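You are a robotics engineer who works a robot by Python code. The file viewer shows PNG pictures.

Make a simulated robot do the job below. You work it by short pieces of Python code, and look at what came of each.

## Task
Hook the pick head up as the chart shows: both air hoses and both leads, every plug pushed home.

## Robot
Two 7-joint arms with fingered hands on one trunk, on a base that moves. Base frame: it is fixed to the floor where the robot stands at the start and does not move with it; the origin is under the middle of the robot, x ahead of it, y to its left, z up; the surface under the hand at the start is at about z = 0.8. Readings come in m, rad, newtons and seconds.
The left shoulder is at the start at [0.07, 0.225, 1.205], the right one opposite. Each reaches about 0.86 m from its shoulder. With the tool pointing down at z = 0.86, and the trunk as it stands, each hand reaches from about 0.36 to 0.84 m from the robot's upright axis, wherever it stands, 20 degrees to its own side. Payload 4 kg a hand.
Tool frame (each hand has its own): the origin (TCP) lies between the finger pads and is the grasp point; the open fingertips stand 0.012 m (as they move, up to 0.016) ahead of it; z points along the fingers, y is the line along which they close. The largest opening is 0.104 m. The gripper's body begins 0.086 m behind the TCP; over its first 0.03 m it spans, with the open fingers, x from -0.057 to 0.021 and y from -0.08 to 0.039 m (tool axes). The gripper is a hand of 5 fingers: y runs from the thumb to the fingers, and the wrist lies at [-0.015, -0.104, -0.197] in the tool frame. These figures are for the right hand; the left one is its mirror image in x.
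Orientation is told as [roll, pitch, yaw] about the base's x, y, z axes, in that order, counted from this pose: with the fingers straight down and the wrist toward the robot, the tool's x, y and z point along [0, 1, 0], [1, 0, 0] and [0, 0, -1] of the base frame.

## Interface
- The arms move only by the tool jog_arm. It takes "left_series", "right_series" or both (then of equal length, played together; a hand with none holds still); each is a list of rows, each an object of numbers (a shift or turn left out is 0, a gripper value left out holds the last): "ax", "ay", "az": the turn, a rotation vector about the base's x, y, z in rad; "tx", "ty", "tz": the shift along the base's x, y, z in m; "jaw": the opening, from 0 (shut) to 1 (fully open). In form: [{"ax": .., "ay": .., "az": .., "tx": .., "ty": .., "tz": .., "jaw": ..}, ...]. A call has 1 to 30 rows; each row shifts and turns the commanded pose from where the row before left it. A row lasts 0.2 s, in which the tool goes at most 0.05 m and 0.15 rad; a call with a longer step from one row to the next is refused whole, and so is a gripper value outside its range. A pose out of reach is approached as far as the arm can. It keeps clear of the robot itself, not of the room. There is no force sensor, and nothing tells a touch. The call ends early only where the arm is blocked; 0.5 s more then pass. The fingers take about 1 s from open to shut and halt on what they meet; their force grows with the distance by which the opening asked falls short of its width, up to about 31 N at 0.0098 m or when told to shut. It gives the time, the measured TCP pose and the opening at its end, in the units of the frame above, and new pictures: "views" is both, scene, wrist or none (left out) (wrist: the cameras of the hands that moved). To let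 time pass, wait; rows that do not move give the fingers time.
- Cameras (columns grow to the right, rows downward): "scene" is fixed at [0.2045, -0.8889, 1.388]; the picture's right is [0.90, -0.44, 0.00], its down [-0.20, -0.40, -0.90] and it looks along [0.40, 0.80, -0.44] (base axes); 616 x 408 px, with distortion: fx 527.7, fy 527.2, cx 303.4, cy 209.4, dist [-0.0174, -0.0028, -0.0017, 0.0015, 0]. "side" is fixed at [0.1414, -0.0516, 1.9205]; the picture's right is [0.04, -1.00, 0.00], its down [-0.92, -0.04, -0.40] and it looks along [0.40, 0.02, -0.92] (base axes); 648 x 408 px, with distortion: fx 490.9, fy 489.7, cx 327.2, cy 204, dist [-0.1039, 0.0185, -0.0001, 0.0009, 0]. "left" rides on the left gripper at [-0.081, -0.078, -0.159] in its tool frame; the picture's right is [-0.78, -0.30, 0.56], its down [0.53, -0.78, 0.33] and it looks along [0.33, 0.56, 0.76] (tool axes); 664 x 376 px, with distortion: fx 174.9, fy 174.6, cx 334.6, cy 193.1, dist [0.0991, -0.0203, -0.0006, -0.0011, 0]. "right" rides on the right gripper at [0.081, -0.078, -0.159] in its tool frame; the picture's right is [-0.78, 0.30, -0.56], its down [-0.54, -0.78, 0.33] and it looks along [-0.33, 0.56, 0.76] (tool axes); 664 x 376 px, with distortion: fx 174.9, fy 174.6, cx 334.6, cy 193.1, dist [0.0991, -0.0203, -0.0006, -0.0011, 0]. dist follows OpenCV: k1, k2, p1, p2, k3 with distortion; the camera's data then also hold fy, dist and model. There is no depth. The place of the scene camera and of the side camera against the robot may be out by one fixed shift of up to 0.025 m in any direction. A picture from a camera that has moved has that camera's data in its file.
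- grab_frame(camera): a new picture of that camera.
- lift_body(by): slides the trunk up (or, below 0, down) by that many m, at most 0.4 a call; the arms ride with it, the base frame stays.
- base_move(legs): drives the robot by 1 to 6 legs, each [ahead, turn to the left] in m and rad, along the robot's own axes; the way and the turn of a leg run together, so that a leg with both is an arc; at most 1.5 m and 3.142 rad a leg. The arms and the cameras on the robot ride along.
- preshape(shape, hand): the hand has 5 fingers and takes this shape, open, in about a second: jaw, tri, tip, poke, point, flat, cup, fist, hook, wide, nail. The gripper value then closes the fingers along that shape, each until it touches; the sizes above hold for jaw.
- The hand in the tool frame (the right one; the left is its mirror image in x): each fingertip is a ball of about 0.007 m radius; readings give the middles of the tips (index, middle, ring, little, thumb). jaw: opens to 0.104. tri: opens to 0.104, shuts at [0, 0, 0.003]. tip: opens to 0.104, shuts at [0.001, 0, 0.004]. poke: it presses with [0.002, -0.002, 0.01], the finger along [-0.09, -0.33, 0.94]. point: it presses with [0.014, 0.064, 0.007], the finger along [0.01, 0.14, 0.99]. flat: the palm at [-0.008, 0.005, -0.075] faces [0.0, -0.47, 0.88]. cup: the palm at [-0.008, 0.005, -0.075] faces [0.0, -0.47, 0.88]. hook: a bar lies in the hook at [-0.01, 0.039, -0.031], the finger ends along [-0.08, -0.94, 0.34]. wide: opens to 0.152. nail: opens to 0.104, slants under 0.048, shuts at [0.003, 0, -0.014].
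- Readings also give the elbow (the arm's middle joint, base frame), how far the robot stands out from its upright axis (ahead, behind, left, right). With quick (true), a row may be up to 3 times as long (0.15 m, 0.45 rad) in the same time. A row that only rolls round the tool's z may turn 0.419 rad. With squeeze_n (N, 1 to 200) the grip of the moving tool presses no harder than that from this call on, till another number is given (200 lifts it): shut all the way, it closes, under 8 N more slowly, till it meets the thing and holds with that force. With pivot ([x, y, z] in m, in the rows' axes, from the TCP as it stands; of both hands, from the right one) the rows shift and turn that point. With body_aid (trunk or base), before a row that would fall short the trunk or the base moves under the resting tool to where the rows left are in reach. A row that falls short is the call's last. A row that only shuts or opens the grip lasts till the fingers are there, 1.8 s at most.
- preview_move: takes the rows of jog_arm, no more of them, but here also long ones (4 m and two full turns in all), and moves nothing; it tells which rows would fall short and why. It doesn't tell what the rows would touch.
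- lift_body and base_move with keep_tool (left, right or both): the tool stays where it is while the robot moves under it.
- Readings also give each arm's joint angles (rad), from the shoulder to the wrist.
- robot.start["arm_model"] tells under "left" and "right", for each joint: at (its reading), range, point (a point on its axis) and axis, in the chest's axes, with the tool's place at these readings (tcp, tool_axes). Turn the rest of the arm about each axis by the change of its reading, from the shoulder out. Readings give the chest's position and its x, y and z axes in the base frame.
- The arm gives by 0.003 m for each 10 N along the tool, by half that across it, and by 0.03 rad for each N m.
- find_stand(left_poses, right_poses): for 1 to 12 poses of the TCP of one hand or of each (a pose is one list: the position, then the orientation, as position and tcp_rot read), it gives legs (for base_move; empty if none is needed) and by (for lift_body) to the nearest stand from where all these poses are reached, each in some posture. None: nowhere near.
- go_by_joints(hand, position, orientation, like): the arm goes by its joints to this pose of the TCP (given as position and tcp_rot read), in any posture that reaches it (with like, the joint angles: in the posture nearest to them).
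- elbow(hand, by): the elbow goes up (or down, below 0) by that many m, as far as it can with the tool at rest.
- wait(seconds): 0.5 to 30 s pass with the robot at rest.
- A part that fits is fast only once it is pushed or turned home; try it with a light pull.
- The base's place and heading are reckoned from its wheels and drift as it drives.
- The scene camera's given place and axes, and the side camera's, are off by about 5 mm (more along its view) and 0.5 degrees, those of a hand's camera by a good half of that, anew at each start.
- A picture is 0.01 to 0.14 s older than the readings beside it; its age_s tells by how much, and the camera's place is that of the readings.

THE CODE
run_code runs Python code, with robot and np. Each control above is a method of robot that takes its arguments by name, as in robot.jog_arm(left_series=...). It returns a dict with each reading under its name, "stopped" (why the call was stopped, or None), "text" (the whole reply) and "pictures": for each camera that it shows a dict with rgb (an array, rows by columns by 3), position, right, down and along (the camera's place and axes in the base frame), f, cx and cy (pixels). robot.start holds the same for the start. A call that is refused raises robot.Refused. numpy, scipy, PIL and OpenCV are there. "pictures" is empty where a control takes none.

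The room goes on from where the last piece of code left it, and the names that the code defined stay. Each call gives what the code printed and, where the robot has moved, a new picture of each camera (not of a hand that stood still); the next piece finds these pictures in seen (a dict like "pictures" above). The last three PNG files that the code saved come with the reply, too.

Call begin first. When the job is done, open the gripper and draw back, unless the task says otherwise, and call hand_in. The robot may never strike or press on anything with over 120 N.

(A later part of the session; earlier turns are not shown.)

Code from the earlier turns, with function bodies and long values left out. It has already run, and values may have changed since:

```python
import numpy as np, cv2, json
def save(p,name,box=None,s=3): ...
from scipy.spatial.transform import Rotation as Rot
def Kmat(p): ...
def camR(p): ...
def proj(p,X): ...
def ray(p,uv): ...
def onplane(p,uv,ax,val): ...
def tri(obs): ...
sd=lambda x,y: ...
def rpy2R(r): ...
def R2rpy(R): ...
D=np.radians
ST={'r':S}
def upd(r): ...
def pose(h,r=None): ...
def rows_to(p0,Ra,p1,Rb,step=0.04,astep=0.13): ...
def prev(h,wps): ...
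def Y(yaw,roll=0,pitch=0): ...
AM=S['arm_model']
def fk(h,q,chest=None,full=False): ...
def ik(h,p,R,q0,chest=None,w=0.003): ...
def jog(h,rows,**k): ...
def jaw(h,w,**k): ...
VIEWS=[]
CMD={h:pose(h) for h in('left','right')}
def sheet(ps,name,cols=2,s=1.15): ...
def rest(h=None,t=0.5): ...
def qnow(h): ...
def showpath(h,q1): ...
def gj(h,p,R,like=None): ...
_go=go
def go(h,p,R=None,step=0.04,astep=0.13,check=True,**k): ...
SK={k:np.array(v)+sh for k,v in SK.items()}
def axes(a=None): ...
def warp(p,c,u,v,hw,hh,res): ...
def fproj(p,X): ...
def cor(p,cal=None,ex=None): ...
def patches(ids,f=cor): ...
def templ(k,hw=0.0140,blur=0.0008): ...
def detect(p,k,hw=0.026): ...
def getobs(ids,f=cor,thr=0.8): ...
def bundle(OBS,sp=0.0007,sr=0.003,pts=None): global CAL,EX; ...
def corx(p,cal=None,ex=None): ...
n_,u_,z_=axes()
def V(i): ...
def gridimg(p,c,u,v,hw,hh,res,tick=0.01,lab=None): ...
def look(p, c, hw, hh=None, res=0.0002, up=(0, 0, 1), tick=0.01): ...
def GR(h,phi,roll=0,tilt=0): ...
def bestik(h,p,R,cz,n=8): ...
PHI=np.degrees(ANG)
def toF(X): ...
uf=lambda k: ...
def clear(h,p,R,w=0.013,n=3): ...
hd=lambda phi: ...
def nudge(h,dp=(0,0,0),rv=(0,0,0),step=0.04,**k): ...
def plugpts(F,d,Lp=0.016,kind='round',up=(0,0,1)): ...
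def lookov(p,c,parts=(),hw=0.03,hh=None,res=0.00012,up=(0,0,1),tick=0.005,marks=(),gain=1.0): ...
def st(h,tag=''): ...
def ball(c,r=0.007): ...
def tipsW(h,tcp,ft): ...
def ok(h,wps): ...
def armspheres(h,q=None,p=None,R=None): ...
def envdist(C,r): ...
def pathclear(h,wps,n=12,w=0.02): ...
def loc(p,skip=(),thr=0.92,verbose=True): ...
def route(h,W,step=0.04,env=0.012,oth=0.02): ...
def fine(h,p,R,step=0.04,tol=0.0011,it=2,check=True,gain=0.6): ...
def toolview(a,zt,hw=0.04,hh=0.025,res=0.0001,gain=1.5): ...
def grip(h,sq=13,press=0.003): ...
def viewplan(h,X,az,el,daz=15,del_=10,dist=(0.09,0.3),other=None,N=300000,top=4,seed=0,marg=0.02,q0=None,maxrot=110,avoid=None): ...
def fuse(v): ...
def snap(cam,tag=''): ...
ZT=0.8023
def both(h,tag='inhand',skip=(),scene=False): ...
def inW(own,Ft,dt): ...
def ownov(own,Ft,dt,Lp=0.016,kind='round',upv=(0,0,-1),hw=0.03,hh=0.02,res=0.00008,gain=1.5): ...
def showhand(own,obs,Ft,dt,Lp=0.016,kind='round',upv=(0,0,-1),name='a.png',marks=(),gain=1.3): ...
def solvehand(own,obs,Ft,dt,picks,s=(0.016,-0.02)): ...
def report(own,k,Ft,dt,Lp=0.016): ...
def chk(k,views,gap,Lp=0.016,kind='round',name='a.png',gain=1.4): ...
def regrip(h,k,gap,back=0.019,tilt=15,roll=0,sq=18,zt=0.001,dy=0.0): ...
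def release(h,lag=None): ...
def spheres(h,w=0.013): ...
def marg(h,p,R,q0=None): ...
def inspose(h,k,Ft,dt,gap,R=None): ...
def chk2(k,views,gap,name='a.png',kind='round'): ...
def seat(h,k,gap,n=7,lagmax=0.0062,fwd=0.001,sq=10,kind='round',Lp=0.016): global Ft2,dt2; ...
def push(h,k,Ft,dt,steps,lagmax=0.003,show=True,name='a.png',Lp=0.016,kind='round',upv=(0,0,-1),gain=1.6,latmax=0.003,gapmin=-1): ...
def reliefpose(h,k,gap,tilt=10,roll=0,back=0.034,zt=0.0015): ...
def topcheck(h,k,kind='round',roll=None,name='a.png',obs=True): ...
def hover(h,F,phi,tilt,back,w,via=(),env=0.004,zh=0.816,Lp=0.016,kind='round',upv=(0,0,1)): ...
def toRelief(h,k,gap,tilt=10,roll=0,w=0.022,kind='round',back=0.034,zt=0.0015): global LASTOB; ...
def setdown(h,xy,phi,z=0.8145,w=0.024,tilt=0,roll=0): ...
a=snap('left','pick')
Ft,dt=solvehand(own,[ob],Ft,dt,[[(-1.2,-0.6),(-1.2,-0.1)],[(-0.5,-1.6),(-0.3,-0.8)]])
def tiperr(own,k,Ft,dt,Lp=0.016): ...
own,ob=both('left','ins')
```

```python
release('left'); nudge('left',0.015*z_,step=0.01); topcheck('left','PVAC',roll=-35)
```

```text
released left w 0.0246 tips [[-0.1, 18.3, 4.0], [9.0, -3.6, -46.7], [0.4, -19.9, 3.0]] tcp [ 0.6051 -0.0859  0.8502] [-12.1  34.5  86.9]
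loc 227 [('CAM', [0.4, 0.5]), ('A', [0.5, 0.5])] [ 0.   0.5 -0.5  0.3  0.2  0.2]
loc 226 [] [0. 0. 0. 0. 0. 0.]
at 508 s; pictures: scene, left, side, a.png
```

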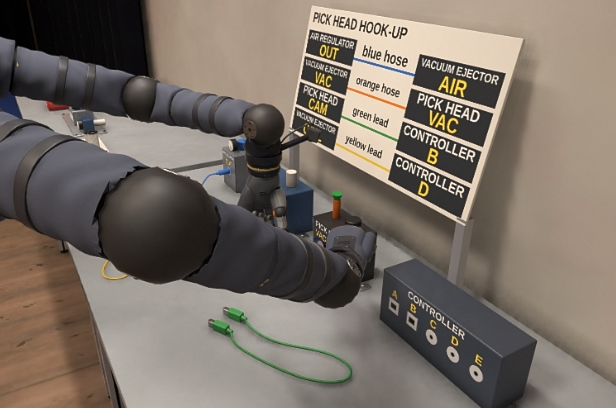

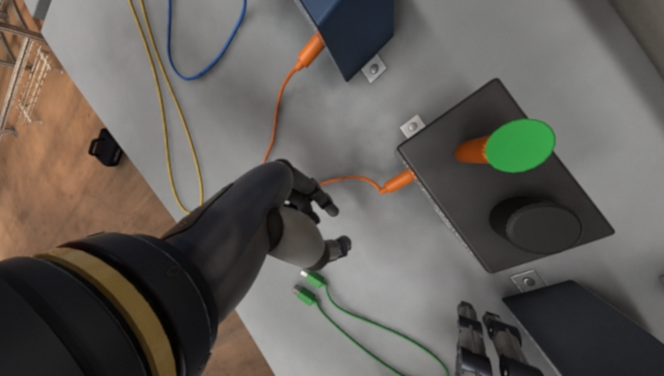

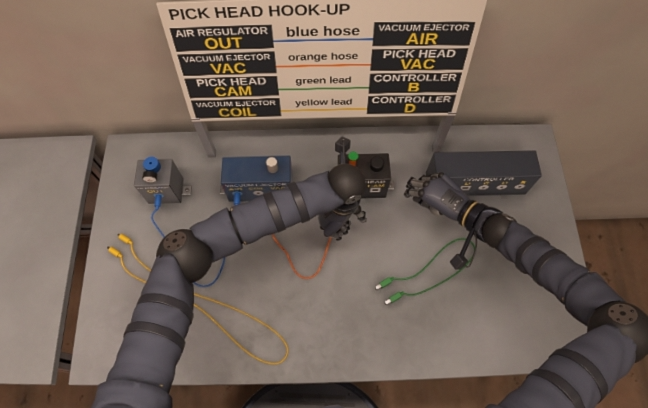

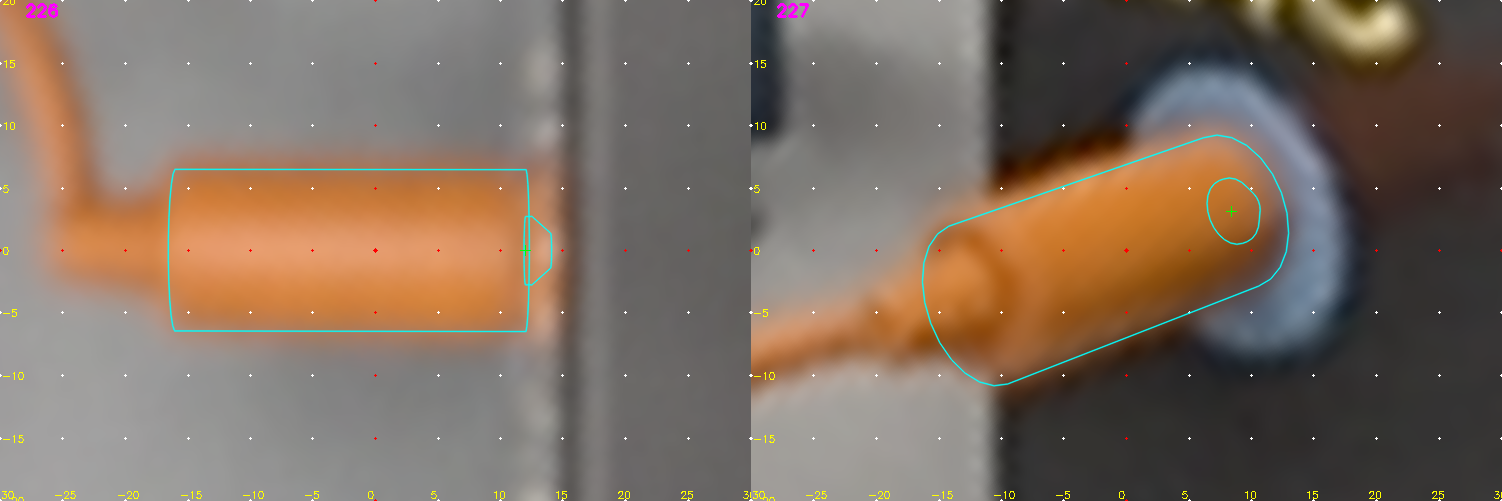

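```python
names='pose qnow Y GR hd go nudge fine route ok prev gj jog jaw rest st upd snap loc V cor sheet gridimg look lookov toolview plugpts both showhand solvehand inW inspose report tiperr push reliefpose toRelief seat release topcheck chk chk2 hover grip setdown clear pathclear viewplan marg bestik ik fk'.split()
print(qnow('left'),qnow('right'))
print(robot.start['arm_model']['right'])
```

```text
[ 1.241  0.009 -1.389  1.178  1.19  -1.634  2.77 ] [ 1.433  0.979 -2.079  1.463  0.674  0.443  0.565]
{'at': [-0.21258, 2.29598, 0.42045, 2.29179, 1.57341, -0.85573, 1.17548], 'range': [[-1.15192, 2.96706], [-0.40143, 2.56563], [-2.56563, 2.56563], [0.03491, 2.51327], [-2.86234, 2.86234], [-2.00713, 2.00713], [-3.00197, 3.00197]], 'point': [[0.0698, -0.155, 0.0001], [0.0698, -0.225, 0.0001], [0.0836, -0.2991, 0.0643], [0.1351, -0.4665, 0.2162], [0.2119, -0.405, 0.1928], [0.344, -0.258, 0.1193], [0.3771, -0.258, 0.0754]], 'axis': [[0.0, -1.0, 0.0], [-0.9775, 0.0, 0.2108], [0.1398, -0.7483, 0.6484], [-0.255, 0.6055, 0.7538], [0.6263, 0.6974, -0.3483], [0.7373, -0.3849, 0.5552], [0.6018, 0.0008, -0.7987]], 'slides': [False, False, False, False, False, False, False], 'tcp': [0.4484, -0.2428, -0.0779], 'tool_axes': [[-0.0007, 1.0, 0.0004], [1.0, 0.0007, 0.0], [0.0, 0.0004, -1.0]]}
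at 508 s; pictures: none, as the robot has not moved
```

```python
print(pose('left')[0],CMD['right'][0])
route('left',[([0.55,-0.06,0.93],GR('left',PHI,-35,0)),([0.50,0.06,0.96],GR('left',-30,-15,0))],env=0.004)
route('right',[([0.57,-0.30,0.92],Y(45,-5,-33)),([0.54,-0.38,0.95],Y(20,0,-25))],env=0.004)
G1=np.array([0.428,-0.170,0.81]);G2=np.array([0.394,-0.192,0.81])
vp=viewplan('left',(G1+G2)/2+0.014*hd(124),124,22,daz=25,del_=12,dist=(0.08,0.22))
```

```text
[ 0.5472 -0.0919  0.8853] [ 0.615 -0.225  0.885]
route left 0.063 0.108 ok
left at [ 0.5508 -0.0597  0.9287] [ 0.2 35.1 94. ] err mm [ 0.8  0.3 -1.3] mrad [-1.  2. -1.] elb [0.3864, 0.2391, 1.1226] w 0.0243
left at [0.5022 0.0597 0.9596] [ 0.3 14.9 60.2] err mm [ 2.2 -0.3 -0.4] mrad [4. 3. 3.] elb [0.3882, 0.3221, 1.2021] w 0.0243
route right 0.03 0.25 ok
right at [ 0.5716 -0.3003  0.9209] [ -4.9 -32.7  45.4] err mm [ 1.6 -0.3  0.9] mrad [-2.  5.  8.] elb [0.1912, -0.5306, 1.2007] w 0.0078
right at [ 0.5418 -0.3817  0.9511] [  0.  -24.6  20.3] err mm [ 1.8 -1.7  1.1] mrad [-2.  6.  6.] elb [0.1139, -0.5534, 1.2106] w 0.0078
0 [ 0.4855 -0.235   0.9166] [  82.    2. -105.] dist 0.096 az,el [137.  31.] uv 501 122 q [ 0.63  0.05 -1.39  1.62  2.63  0.57  2.77]
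at 512 s; pictures: scene, right, left, side
```

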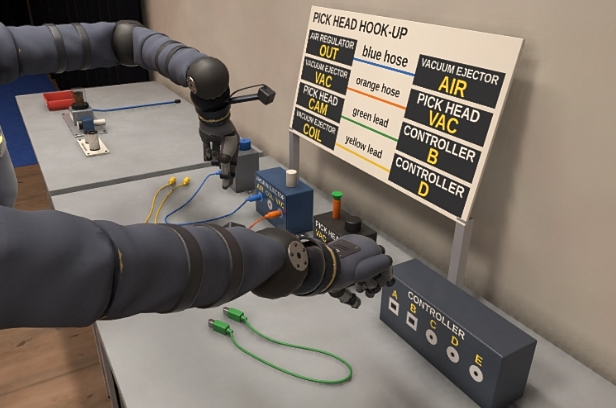

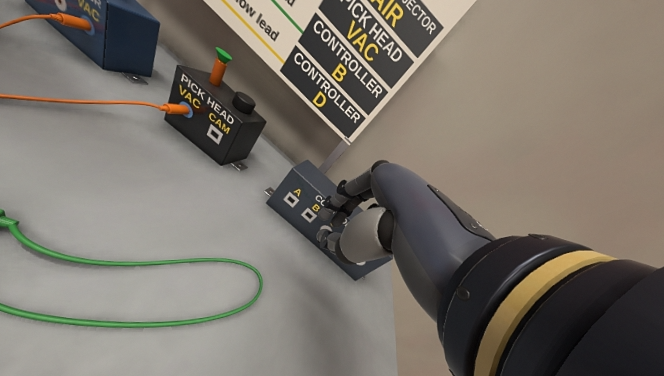

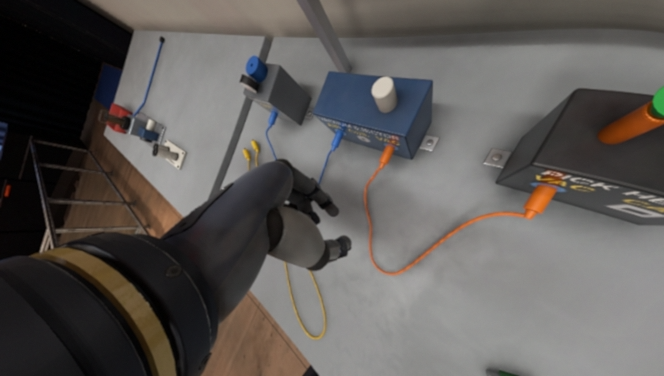

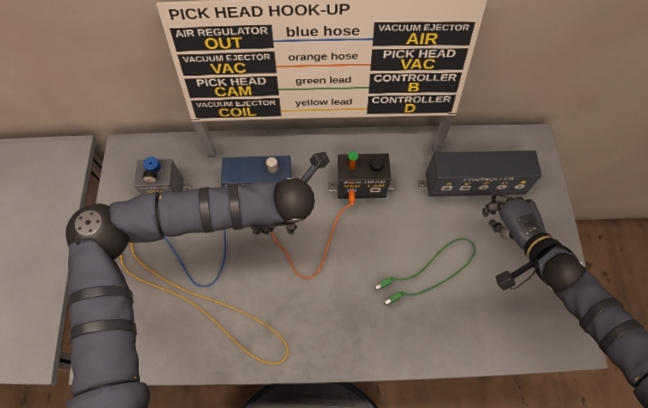

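```python
X=(G1+G2)/2+0.014*hd(124)
for az,el in[(124,35),(90,30),(160,35),(60,35)]:
    print(az,el);vp=viewplan('left',X,az,el,daz=25,del_=12,dist=(0.08,0.22),top=3,maxrot=100)
print('right')
for az,el in[(-110,30),(-150,30),(180,35),(-60,35)]:
    print(az,el);vp=viewplan('right',X,az,el,daz=25,del_=12,dist=(0.08,0.22),top=3,maxrot=100)
```

```text
124 35
90 30
0 [ 0.4888 -0.2409  0.8627] [  1. -55. -79.] dist 0.119 az,el [108.  41.] uv 469 314 q [ 0.85  0.1  -1.51  1.14  0.24  0.42  0.63]
1 [ 0.5248 -0.2456  0.8513] [  47.  -16. -116.] dist 0.104 az,el [86. 40.] uv 485 101 q [ 1.18  0.03 -1.82  1.23 -0.32  0.03  0.72]
2 [ 0.5528 -0.159   0.8543] [ -9. -47. -53.] dist 0.158 az,el [91. 41.] uv 592 260 q [ 0.72  0.26 -1.26  1.34 -0.03  0.07  0.9 ]
160 35
60 35
0 [ 0.511  -0.2623  0.8543] [ 16. -47. -98.] dist 0.106 az,el [84. 46.] uv 571 266 q [ 1.04 -0.03 -1.72  0.94  0.25  0.5   0.66]
1 [ 0.5369 -0.2359  0.862 ] [  47.  -14. -113.] dist 0.115 az,el [83. 44.] uv 513 75 q [ 1.27  0.03 -1.9   1.28 -0.39 -0.05  0.88]
2 [ 0.5289 -0.2408  0.8804] [  52.  -23. -121.] dist 0.119 az,el [79. 38.] uv 535 80 q [ 1.1   0.09 -1.67  1.24 -0.19  0.18  0.47]
right
-110 30
0 [ 0.5515 -0.2209  0.8671] [-48. -33.  63.] dist 0.089 az,el [-131.   37.] uv 74 92 q [ 1.44  0.96 -2.41  1.9   2.04  0.95 -1.28]
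1 [ 0.5522 -0.153   0.8619] [-35. -45.  79.] dist 0.09 az,el [-113.   39.] uv 73 191 q [ 1.2   0.95 -2.06  1.63  1.19  0.71 -0.4 ]
2 [ 0.5244 -0.0917  0.862 ] [-42. -40. 106.] dist 0.082 az,el [-101.   37.] uv 122 192 q [ 1.29  0.81 -2.13  1.52  0.74  0.79 -0.12]
-150 30
0 [ 0.5128 -0.2872  0.8546] [-48. -28.  35.] dist 0.084 az,el [-157.   36.] uv 108 64 q [ 1.28  0.98 -2.27  2.06 -0.65 -1.36  1.5 ]
1 [ 0.518  -0.2597  0.877 ] [-48. -41.  44.] dist 0.09 az,el [-158.   34.] uv 80 150 q [ 1.26  1.   -2.31  2.02 -0.97 -1.34  1.75]
2 [ 0.5457 -0.1818  0.8641] [-23. -54.  55.] dist 0.09 az,el [-136.   41.] uv 89 277 q [ 1.17  0.97 -2.13  1.72  1.56  0.92 -0.56]
180 35
0 [ 0.5407 -0.1898  0.8658] [-36. -45.  53.] dist 0.082 az,el [194.  44.] uv 123 289 q [ 1.29  0.93 -2.29  1.89  1.99  1.06 -1.08]
1 [ 0.5184 -0.2548  0.8671] [-31. -49.  28.] dist 0.089 az,el [188.  43.] uv 83 264 q [ 1.2   0.96 -2.27  1.99 -0.93 -1.41  1.97]
2 [ 0.5367 -0.2021  0.8705] [-36. -48.  50.] dist 0.084 az,el [194.  42.] uv 118 286 q [ 1.25  0.95 -2.26  1.9   1.98  1.14 -1.08]
-60 35
0 [ 0.4857 -0.0556  0.8737] [-39. -49. 130.] dist 0.091 az,el [-72.  35.] uv 93 208 q [ 1.34  0.58 -2.26  1.23  0.52  1.26  0.23]
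1 [ 0.4806 -0.0565  0.8659] [-26. -50. 118.] dist 0.097 az,el [-78.  42.] uv 109 267 q [ 1.36  0.58 -2.28  1.26  0.53  1.2   0.36]
2 [ 0.5284 -0.0789  0.8641] [-52. -13. 118.] dist 0.097 az,el [-81.  47.] uv 127 66 q [ 1.44  0.8  -2.15  1.67  0.47  0.43 -0.23]
at 512 s; pictures: none, as the robot has not moved
```

```python
W=[([0.55,-0.27,0.92],Y(45,-15,-35)),([0.5457,-0.1818,0.880],Y(55,-23,-50))]
print(pathclear('right',W),ok('right',W))
route('right',W)
rest();a=snap('right','green');loc(a)
print(qnow('right'))
sheet([lookov(V(a['id']),G+0.005*hd(124),[],0.035,0.025,0.0001,gain=1.3) for G in(G1,G2)],'a.png',2,1)
```

```text
(np.float64(0.056), np.float64(0.2)) ok
route right 0.056 0.2 ok
right at [ 0.5505 -0.2715  0.9222] [-15.1 -34.7  45.3] err mm [ 0.5 -1.5  2.2] mrad [-4.  3.  4.] elb [0.1341, -0.5381, 1.1165] w 0.0078
right at [ 0.5493 -0.1812  0.8798] [-23.3 -49.5  55.3] err mm [ 3.6  0.6 -0.2] mrad [-9.  3.  2.] elb [0.0944, -0.4427, 0.959] w 0.0078
Traceback (most recent call last):
  File "code109", line 4, in <module>
    rest();a=snap('right','green');loc(a)
                                   ~~~^^^
  File "code37", line 6, in loc
    uv,sc,d=detect(q,k,hw=0.022)
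            ~~~~~~^^^^^^^^^^^^^^
  File "code16", line 12, in detect
    W=warp(p,SK[k],u_,z_,hw,hw,RESO).astype(np.float32)
             ~~^^^
KeyError: 'pose'
at 516 s; pictures: scene, right, side
```

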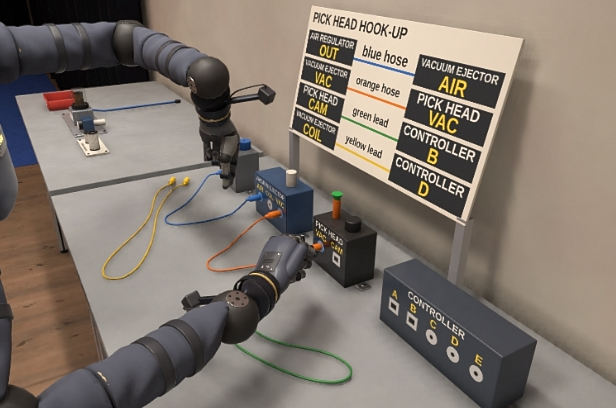

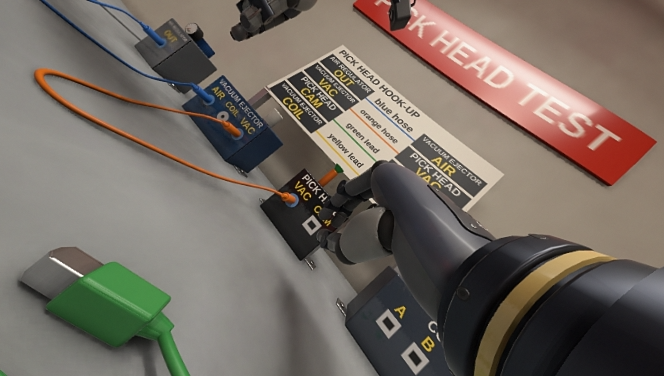

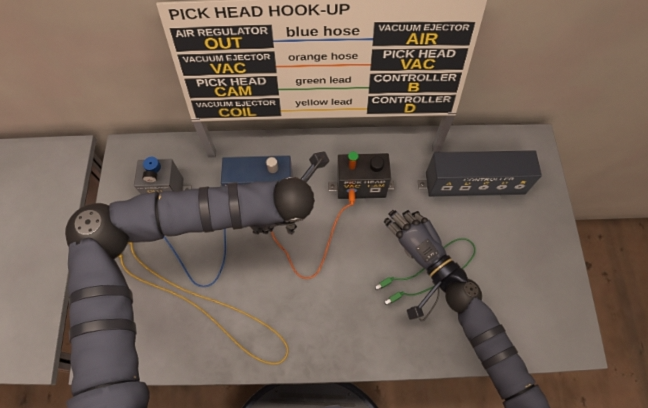

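```python
names=list(SK.keys());print(names)
loc(a)
sheet([lookov(V(a['id']),G+0.005*hd(124),[],0.04,0.03,0.0001,gain=1.3) for G in(G1,)],'a.png',1,1)
print(V(a['id'])['position'])
```

```text
['OUT', 'AIR', 'COIL', 'EVAC', 'PVAC', 'CAM', 'D', 'E', 'C', 'B', 'A']
loc 228 [('CAM', [0.3, 0.5]), ('A', [0.7, 0.6])] [ 0.3  0.3 -0.5  0.8  0.7  1.1]
[ 0.3586 -0.2191  0.8976]
at 516 s; pictures: a.png
```

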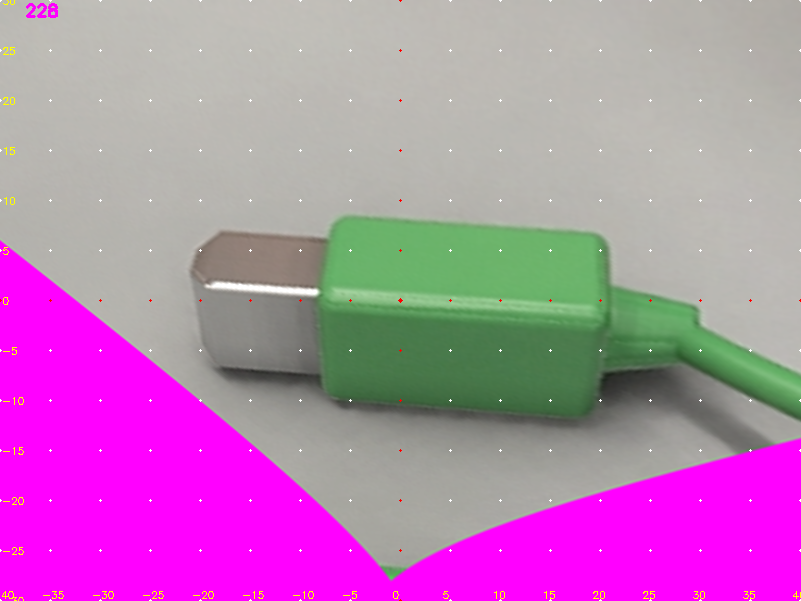

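```python
ims=[]
for k in('CAM','B','A'):
    L=[]
    for i in range(len(VIEWS)):
        v=VIEWS[i]
        if v['cam'] not in('left','right'):continue
        q=V(i);r=q['position']-SK[k];ds=np.linalg.norm(r);c=-(r@n_)/ds
        uv=fproj(q,SK[k][None])[0]
        if c>0.5 and 10<uv[0]<654 and 10<uv[1]<366 and (-r@q['along'])>0:
            try:
                _,sc,_=detect(q,k,hw=0.022)
            except Exception: sc=0
            if sc>0.9:L.append((ds/c,i))
    L.sort();print(k,L[:4])
    for _,i in L[:3]:
        q=dict(V(i));q['rgb']=(255*(q['rgb']/255.)**(1/1.6)).astype(np.uint8)
        ims.append(gridimg(q,SK[k],u_,z_,0.02,0.017,0.0001,0.005))
sheet(ims,'a.png',3,1)
```

```text
CAM [(np.float64(0.26697050747406265), 158), (np.float64(0.2670093159260425), 157), (np.float64(0.2670251910423036), 156), (np.float64(0.26713537608845067), 159)]
B [(np.float64(0.34456260295674224), 5), (np.float64(0.35562102945992624), 8), (np.float64(0.48084408926068145), 35), (np.float64(0.5856625405889969), 10)]
A [(np.float64(0.26828055234395787), 200), (np.float64(0.2683683576395143), 199), (np.float64(0.26858054383007746), 201), (np.float64(0.26886352702809363), 198)]
at 516 s; pictures: a.png
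```

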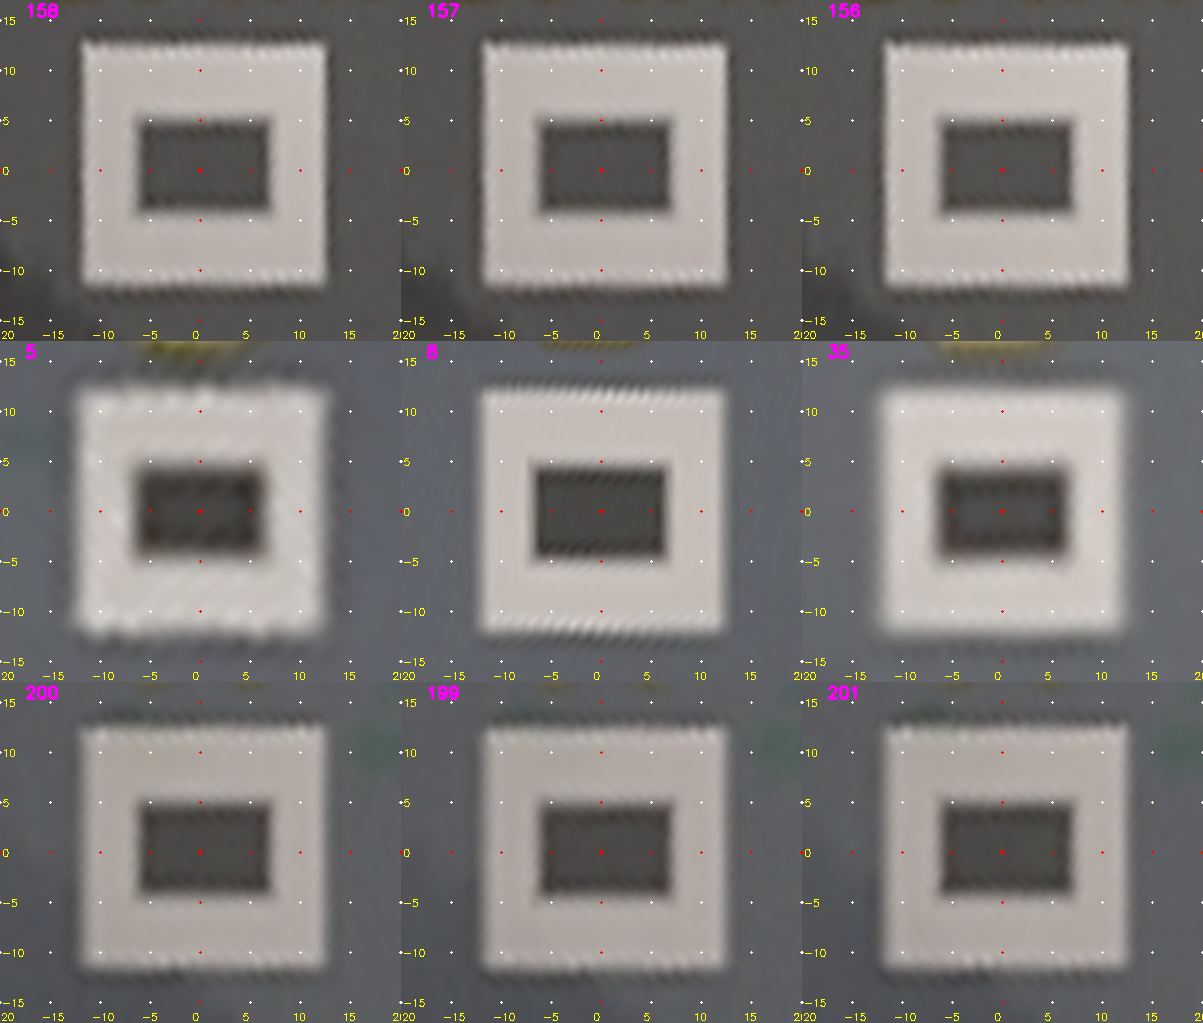

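```python
upd(robot.preshape(shape='tip',hand='right'))
print(ST['r']['right_shape'])
rg=np.array(AM['right']['range'])
for k in('CAM','B'):
  for ro in(70,80,90):
    for tl in(0,6):
        R=GR('right',PHI,ro,tl);p=SK[k]-0.018*n_
        best=None
        for q0 in(qnow('right'),np.array([1.4,1.0,-2.0,1.4,0.7,0.4,0.5]),np.array([1.2,0.9,-2.0,1.4,0.7,-1,1.5]),np.array([0.8,0.5,-1.0,1.4,0.0,0.4,0.5])):
            q,e=ik('right',p,R,q0)
            mg=np.minimum(q-rg[:,0],rg[:,1]-q).min()
            if e<0.002 and(best is None or mg>best[0]):best=(mg,q)
        print(k,ro,tl,None if best is None else (round(best[0],2),best[1].round(2),fk('right',best[1],full=True)[2][3].round(3)),clear('right',p,R,0.0115,4))
```

```text
tip
CAM 70 0 (np.float64(0.88), array([ 1.23,  0.57, -1.57,  0.95, -1.09,  1.13, -1.47]), array([ 0.34 , -0.388,  1.114])) [(2.2, 'ph', 'th3'), (17.0, 'ctl', 'palm'), (24.4, 'table', 'idx3'), (25.5, 'phk', 'th3')]
CAM 70 6 (np.float64(0.99), array([ 1.21,  0.63, -1.55,  1.06, -1.15,  1.02, -1.48]), array([ 0.329, -0.405,  1.111])) [(6.4, 'ph', 'idx2'), (20.6, 'ctl', 'palm'), (24.9, 'table', 'idx3'), (29.8, 'phk', 'th3')]
CAM 80 0 (np.float64(0.78), array([ 1.14,  0.55, -1.46,  0.82, -0.96,  1.19, -1.65]), array([ 0.335, -0.382,  1.091])) [(3.3, 'ctl', 'w1'), (6.1, 'ph', 'th3'), (16.3, 'table', 'idx3'), (31.1, 'phk', 'th3')]
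CAM 80 6 (np.float64(0.89), array([ 1.11,  0.6 , -1.42,  0.92, -1.  ,  1.09, -1.68]), array([ 0.323, -0.397,  1.086])) [(6.0, 'ph', 'idx2'), (9.2, 'ctl', 'w1'), (16.8, 'table', 'idx3'), (34.3, 'phk', 'th3')]
CAM 90 0 (np.float64(0.6), array([ 1.08,  0.49, -1.38,  0.63, -0.82,  1.29, -1.83]), array([ 0.335, -0.364,  1.071])) [(-7.2, 'ctl', 'w1'), (6.6, 'ph', 'th2'), (7.7, 'table', 'kn'), (35.6, 'phk', 'th2')]
CAM 90 6 (np.float64(0.7), array([ 1.04,  0.54, -1.33,  0.73, -0.85,  1.2 , -1.88]), array([ 0.325, -0.378,  1.066])) [(-1.2, 'ctl', 'w1'), (4.4, 'ph', 'idx3'), (6.0, 'table', 'lit2'), (37.2, 'phk', 'th2')]
B 70 0 None [(-5.7, 'ctl', 'thenar'), (24.1, 'table', 'idx3'), (134.1, 'postR', 'th2'), (145.3, 'board', 'cam')]
B 70 6 None [(0.3, 'ctl', 'palm'), (24.6, 'table', 'idx3'), (135.0, 'postR', 'idx'), (150.9, 'board', 'cam')]
B 80 0 None [(-6.5, 'ctl', 'thenar'), (16.0, 'table', 'idx3'), (135.0, 'postR', 'th2'), (159.7, 'board', 'th3')]
B 80 6 None [(-1.5, 'ctl', 'palm'), (16.6, 'table', 'idx3'), (134.8, 'postR', 'idx'), (163.1, 'board', 'th3')]
B 90 0 None [(-7.4, 'ctl', 'w1'), (7.4, 'table', 'kn'), (135.9, 'postR', 'th2'), (166.0, 'board', 'th3')]
B 90 6 None [(-3.5, 'ctl', 'palm'), (5.7, 'table', 'lit2'), (134.1, 'postR', 'idx2'), (167.9, 'board', 'th2')]
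at 517 s; pictures: scene, right, side
```

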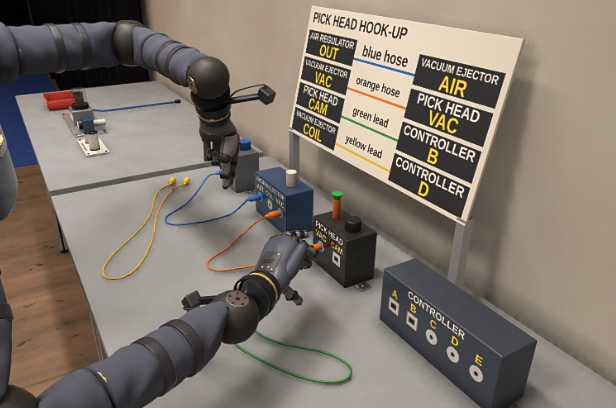

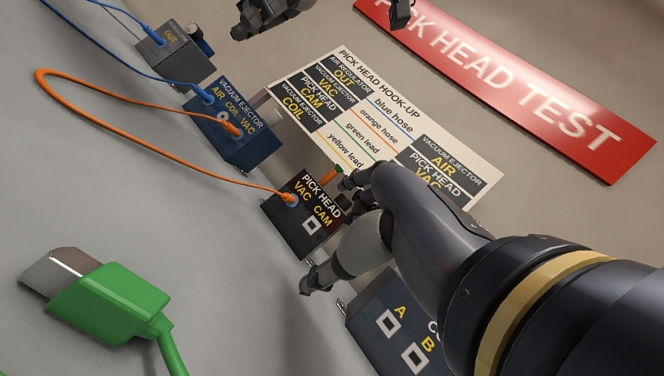

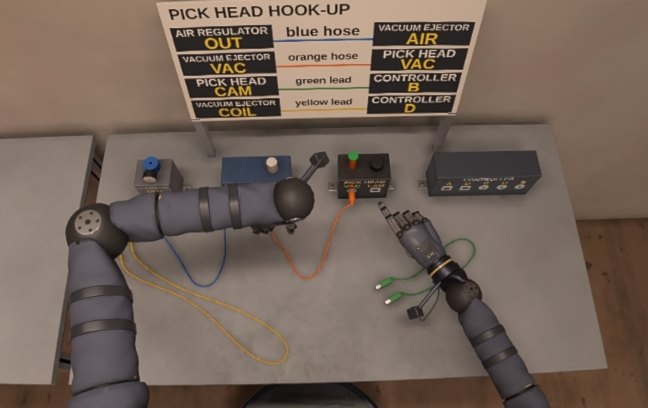

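```python
jaw('right',0.05,squeeze_n=200)
R=GR('right',124,0,0)
W=[([0.50,-0.19,0.92],Y(45,-12,-25)),([G1[0],G1[1],0.88],R),([G1[0],G1[1],0.85],R)]
print(pathclear('right',W),ok('right',W))
route('right',W);print(qnow('right'))
rest();a=snap('right','green');loc(a)
c=np.r_[(G1+G2)[:2]/2,ZT+0.0155]
sheet([gridimg(V(a['id']),c,hd(124),hd(214),0.05,0.045,0.00012,0.005)],'a.png',1,1)
```

```text
(np.float64(0.037), np.float64(0.172)) ok
route right 0.037 0.172 ok
right at [ 0.5014 -0.1901  0.9213] [-12.  -24.5  45. ] err mm [ 1.4 -0.1  1.3] mrad [-6.  7. -0.] elb [0.173, -0.5302, 1.1417] w 0.0491
right at [ 0.4307 -0.1709  0.8827] [ 0.1  0.2 34. ] err mm [ 2.7 -0.9  2.7] mrad [-0.  4. -0.] elb [0.2155, -0.5181, 1.1409] w 0.0491
right at [ 0.4303 -0.1702  0.8528] [ 0.1  0.  34.1] err mm [ 2.3 -0.2  2.8] mrad [2. 1. 3.] elb [0.2205, -0.5114, 1.1235] w 0.0491
[ 1.049  1.1   -1.555  2.211  0.663 -0.843  0.777]
loc 229 [('COIL', [0.3, 0.5])] [-0.1  0.  -0.1 -0.7  0.4  0.4]
at 524 s; pictures: scene, right, side, a.png
```

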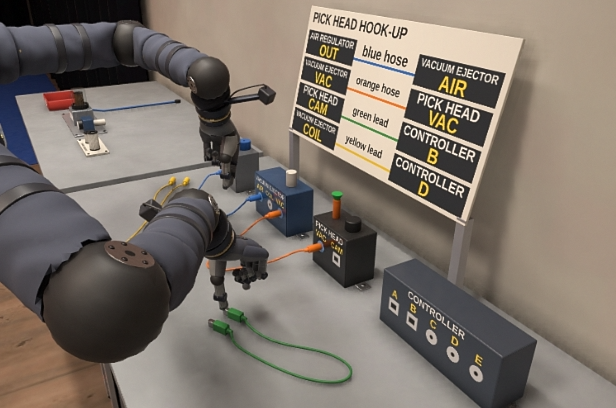

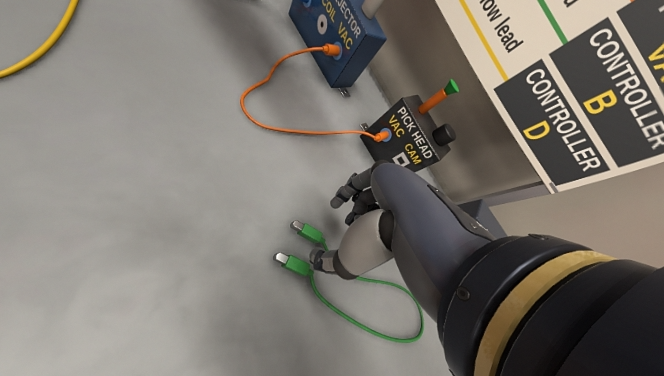

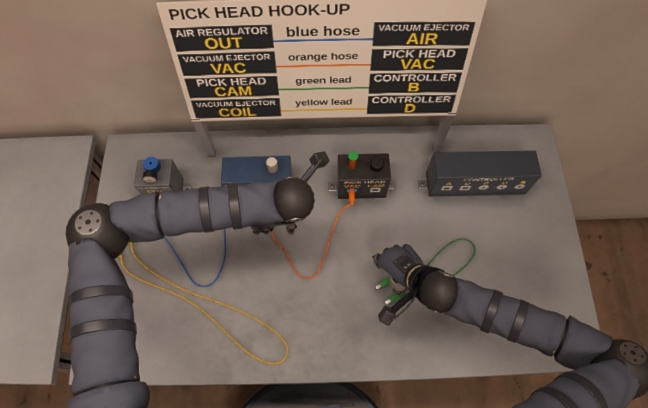

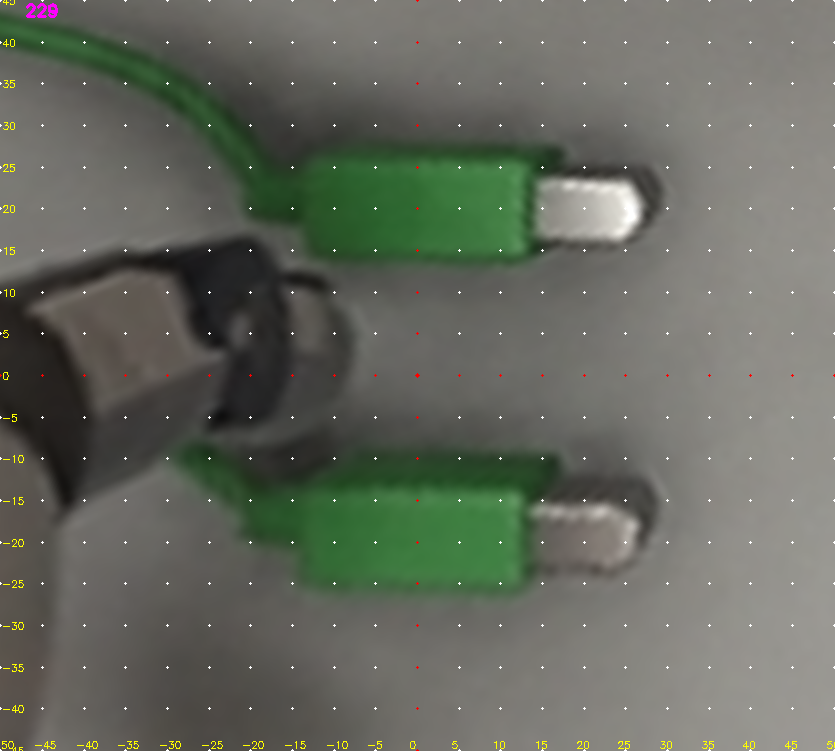

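```python
ft=np.array(ST['r']['right_fingertips']);print(ft.round(4))
th=ft[4];R=GR('right',124,0,0);L=hd(214)
c0=np.r_[c[:2],0]
def thumbto(v,z,step=0.004,f=False,u=0.0):
    p=c0+u*hd(124)+v*L+(ZT+z)*z_-R@th
    (fine if f else go)('right',p,R,step=step)
thumbto(-0.003,0.03,0.01,True)
thumbto(-0.003,0.0148,0.005,True)
rest();a=snap('right','green');im0=gridimg(V(a['id']),c,hd(124),hd(214),0.045,0.05,0.00016,0.005)
p,Rr=a['tcp'];t=p+Rr@th-c0;print('thumb u,v,z',t@hd(124),t@L,t[2]-ZT)
sheet([im0],'a.png',1,1)
```

```text
[[ 0.0001  0.0321  0.0047]
 [-0.009  -0.0045 -0.047 ]
 [-0.0249 -0.0068 -0.0551]
 [-0.0376 -0.0082 -0.062 ]
 [ 0.0002 -0.0333  0.0029]]
right fine [ 0.4402 -0.1609  0.8358] err [-1.  -0.   0.6] [-4.  8. -0.] elb [0.2298, -0.4976, 1.1125]
right fine [ 0.4426 -0.1618  0.8197] err [ 1.4 -0.9 -0.3] [-1. -6. -1.] elb [0.2269, -0.4987, 1.1037]
thumb u,v,z -0.0010569685491691213 -0.0041005349595539834 0.014160303891549875
at 529 s; pictures: scene, right, side, a.png
```

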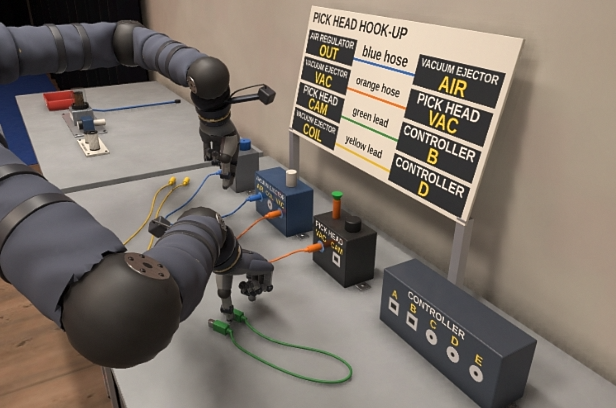

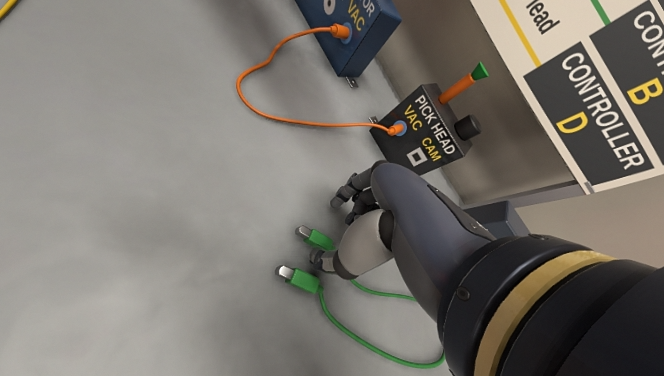

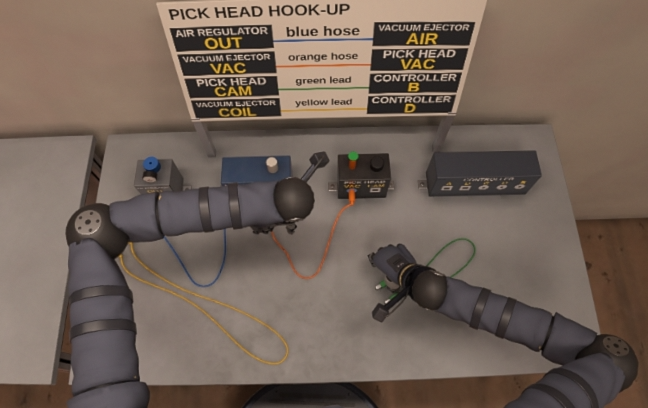

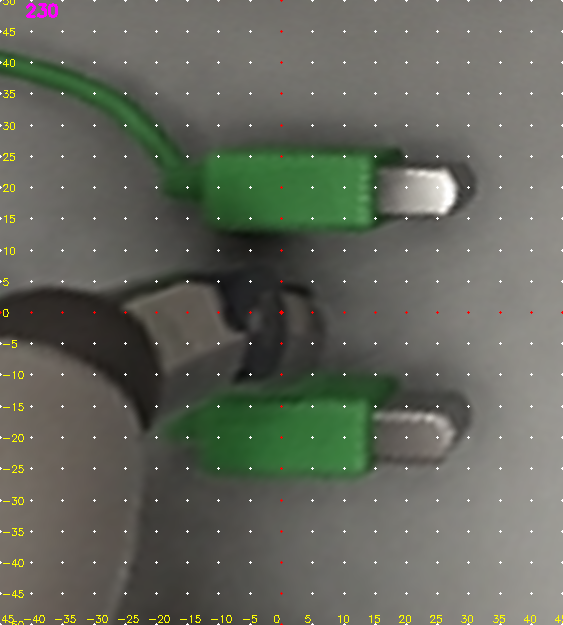

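```python
ims=[]
for v,z in[(-0.0065,0.015),(-0.009,0.0163),(-0.012,0.0178),(-0.015,0.0188),(-0.0185,0.0193),(-0.022,0.019)]:
    p=c0+0.001*hd(124)+v*L+(ZT+z)*z_-R@th
    _go('right',p,R,0.003,quiet=True)
    a=snap('right','green');ims.append(gridimg(V(a['id']),c-0.015*L,hd(124),hd(214),0.04,0.04,0.00018,0.005))
sheet(ims,'a.png',3,1)
```

```text
at 533 s; pictures: scene, right, side, a.png
```

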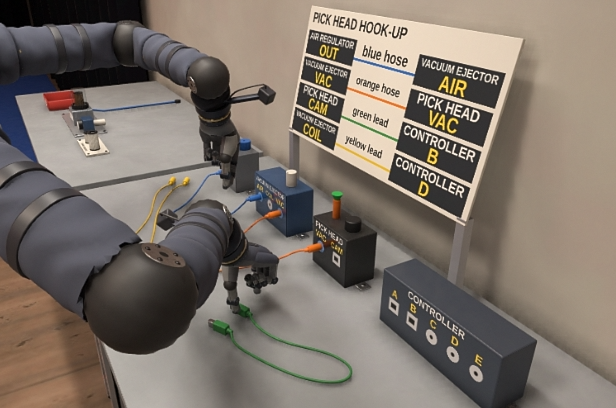

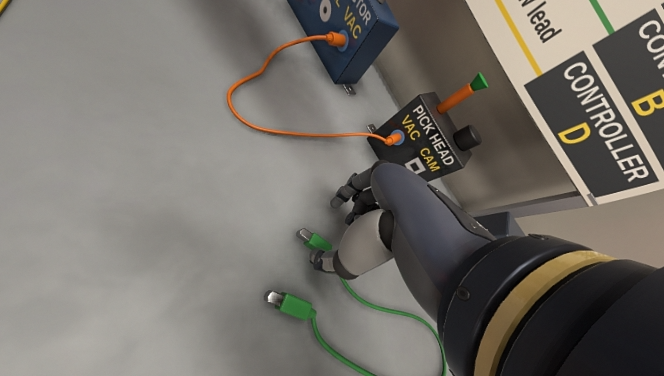

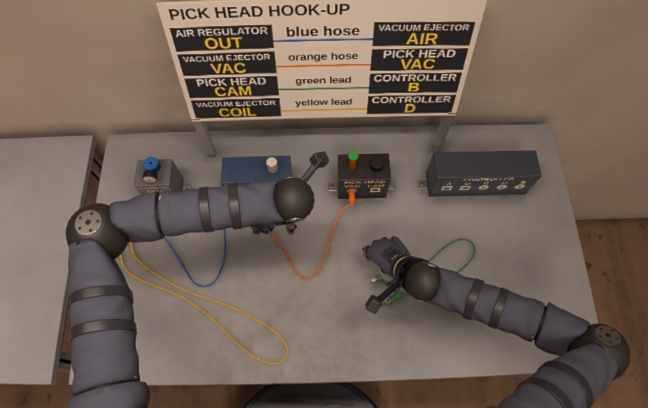

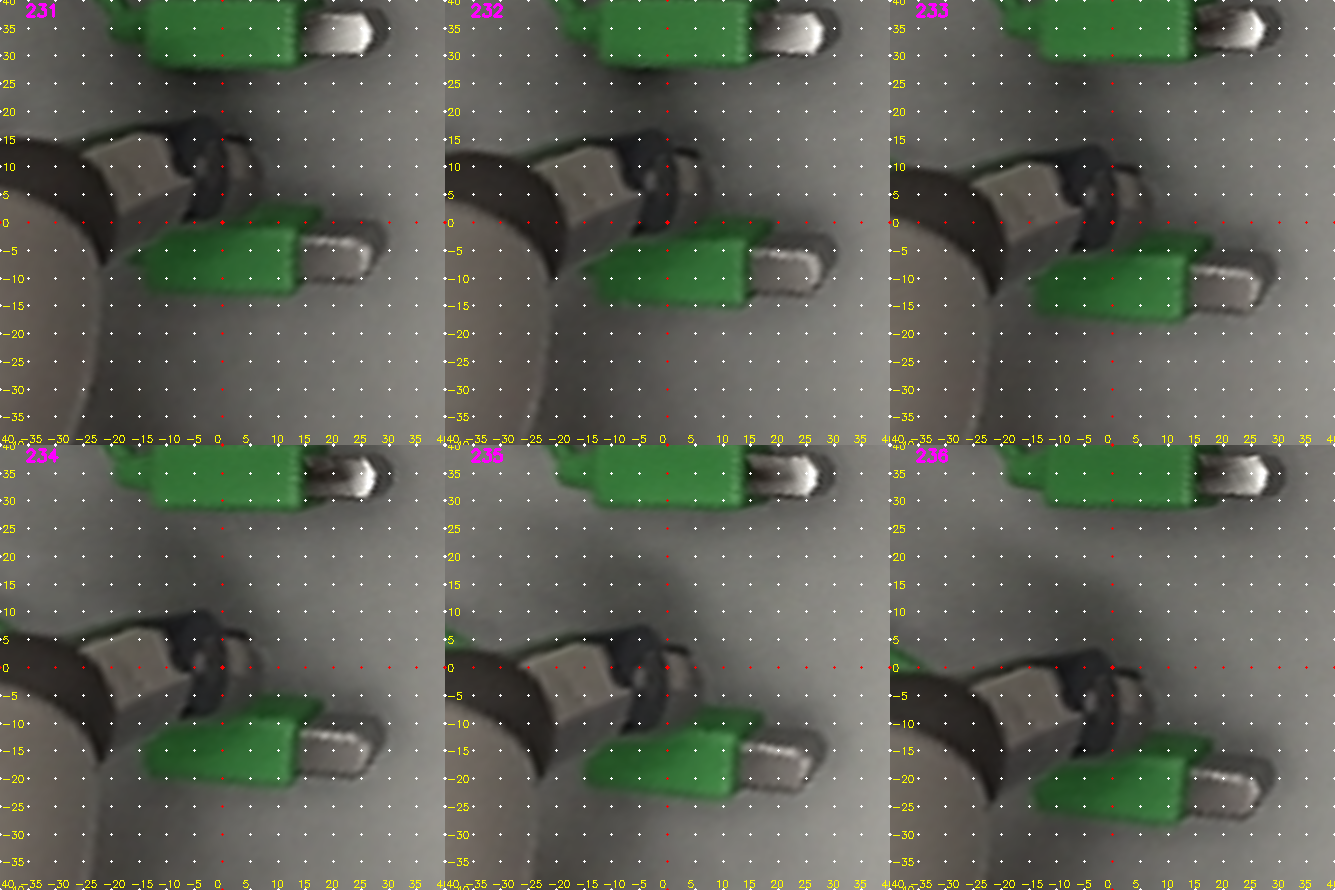

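```python
nudge('right',0.004*L+0.004*z_,step=0.004);nudge('right',0.02*z_,step=0.01)
def GR2(h,phi,roll,tilt):
    return Rot.from_rotvec(hd(phi)*D(roll)).as_matrix()@GR(h,phi,0,tilt)
def bq(h,p,R,seeds):
    rg=np.array(AM[h]['range']);best=None
    for q0 in seeds:
        q,e=ik(h,p,R,np.array(q0))
        mg=np.minimum(q-rg[:,0],rg[:,1]-q).min()
        if e<0.002 and(best is None or mg>best[0]):best=(round(mg,2),q.round(2),fk(h,q,full=True)[2][3].round(3))
    return best
sds=[qnow('right'),[1.4,1.0,-2.0,1.4,0.7,0.4,0.5],[1.1,0.6,-1.4,0.9,-1,1.1,-1.7]]
for k in('CAM','B'):
  for ro in(80,88):
    for tl in(20,30,40):
        R2=GR2('right',PHI,ro,tl);p=SK[k]-0.018*n_-0.003*R2[:,2]
        print(k,ro,tl,bq('right',p,R2,sds),clear('right',p,R2,0.012,3))
for tl in(20,30,40):
    R2=GR2('right',120,-8,tl);p=np.array([0.443,-0.16,0.812]);print('pick',tl,bq('right',p,R2,sds),clear('right',p,R2,0.024,1))
rest();a=snap('right','green');loc(a)
sheet([gridimg(V(a['id']),c,hd(124),hd(214),0.05,0.06,0.00014,0.005)],'a.png',1,1)
```

```text
CAM 80 20 (np.float64(1.08), array([ 1.09,  0.77, -1.49,  1.27, -1.11,  0.74, -1.21]), array([ 0.292, -0.441,  1.093])) [(10.3, 'ph', 'idx'), (16.4, 'table', 'idx3'), (39.7, 'phk', 'th2')]
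CAM 80 30 (np.float64(1.01), array([ 1.1 ,  0.83, -1.56,  1.43, -1.3 ,  0.53, -0.89]), array([ 0.282, -0.455,  1.099])) [(10.1, 'ph', 'idx'), (15.9, 'table', 'idx3'), (43.0, 'phk', 'th2')]
CAM 80 40 (np.float64(0.96), array([ 0.82,  0.82, -1.19,  1.55, -1.86,  0.59, -0.43]), array([ 0.248, -0.454,  1.049])) [(10.0, 'ph', 'idx'), (15.3, 'table', 'idx3'), (44.5, 'phk', 'th')]
CAM 88 20 (np.float64(1.15), array([ 1.  ,  0.75, -1.38,  1.18, -0.93,  0.79, -1.4 ]), array([ 0.285, -0.436,  1.072])) [(10.1, 'table', 'idx3'), (10.3, 'ph', 'idx'), (15.6, 'ctl', 'cam')]
CAM 88 30 (np.float64(1.08), array([ 1.02,  0.82, -1.48,  1.36, -1.01,  0.53, -1.17]), array([ 0.274, -0.453,  1.083])) [(10.0, 'table', 'idx3'), (10.1, 'ph', 'idx'), (25.8, 'ctl', 'cam')]
CAM 88 40 (np.float64(0.64), array([ 1.28,  0.83, -1.92,  1.5 , -0.85,  0.16, -1.04]), array([ 0.294, -0.456,  1.131])) [(9.9, 'table', 'idx3'), (10.0, 'ph', 'idx'), (44.4, 'phk', 'th')]
B 80 20 (np.float64(0.56), array([ 0.93,  0.73, -0.81,  0.59,  1.85, -1.35,  1.38]), array([ 0.283, -0.433,  1.064])) [(10.2, 'ctl', 'idx'), (16.1, 'table', 'idx3'), (136.1, 'postR', 'th')]
B 80 30 (np.float64(0.87), array([ 0.99,  0.93, -1.31,  0.91, -0.86,  0.97, -1.62]), array([ 0.25 , -0.479,  1.096])) [(10.0, 'ctl', 'idx'), (15.6, 'table', 'idx3'), (136.0, 'postR', 'idx')]
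B 80 40 (np.float64(1.09), array([ 0.96,  1.03, -1.35,  1.13, -0.88,  0.71, -1.44]), array([ 0.224, -0.498,  1.104])) [(9.9, 'ctl', 'idx'), (15.0, 'table', 'idx3'), (135.9, 'postR', 'idx')]
B 88 20 (np.float64(0.17), array([ 1.02,  0.58, -0.63,  0.21,  1.76, -1.5 ,  1.19]), array([ 0.318, -0.397,  1.073])) [(9.9, 'table', 'idx3'), (10.2, 'ctl', 'idx'), (135.9, 'postR', 'idx')]
B 88 30 (np.float64(0.71), array([ 0.95,  0.87, -1.23,  0.75, -0.75,  1.1 , -1.72]), array([ 0.258, -0.465,  1.079])) [(9.8, 'table', 'idx3'), (10.0, 'ctl', 'idx'), (135.8, 'postR', 'idx')]
B 88 40 (np.float64(0.98), array([ 0.88,  0.99, -1.25,  1.01, -0.73,  0.82, -1.56]), array([ 0.227, -0.49 ,  1.087])) [(9.6, 'table', 'idx3'), (9.9, 'ctl', 'idx'), (135.7, 'postR', 'idx')]
pick 20 (np.float64(0.54), array([ 1.14,  1.11, -1.84,  1.97,  0.7 , -0.24,  0.92]), array([ 0.216, -0.512,  1.134])) [(-2.7, 'table', 'th')]
pick 30 (np.float64(0.66), array([ 0.66,  1.1 , -1.26,  1.86,  1.65, -0.36, -0.07]), array([ 0.177, -0.511,  1.08 ])) [(-2.5, 'table', 'th')]
pick 40 (np.float64(0.78), array([ 0.33,  0.97, -0.79,  1.73,  1.89, -0.62, -0.35]), array([ 0.147, -0.49 ,  1.024])) [(-2.2, 'table', 'th')]
loc 237 [('COIL', [0.8, 0.4])] [-0.1  0.1 -0.1 -0.3  0.2  1.2]
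at 535 s; pictures: scene, right, side, a.png
```

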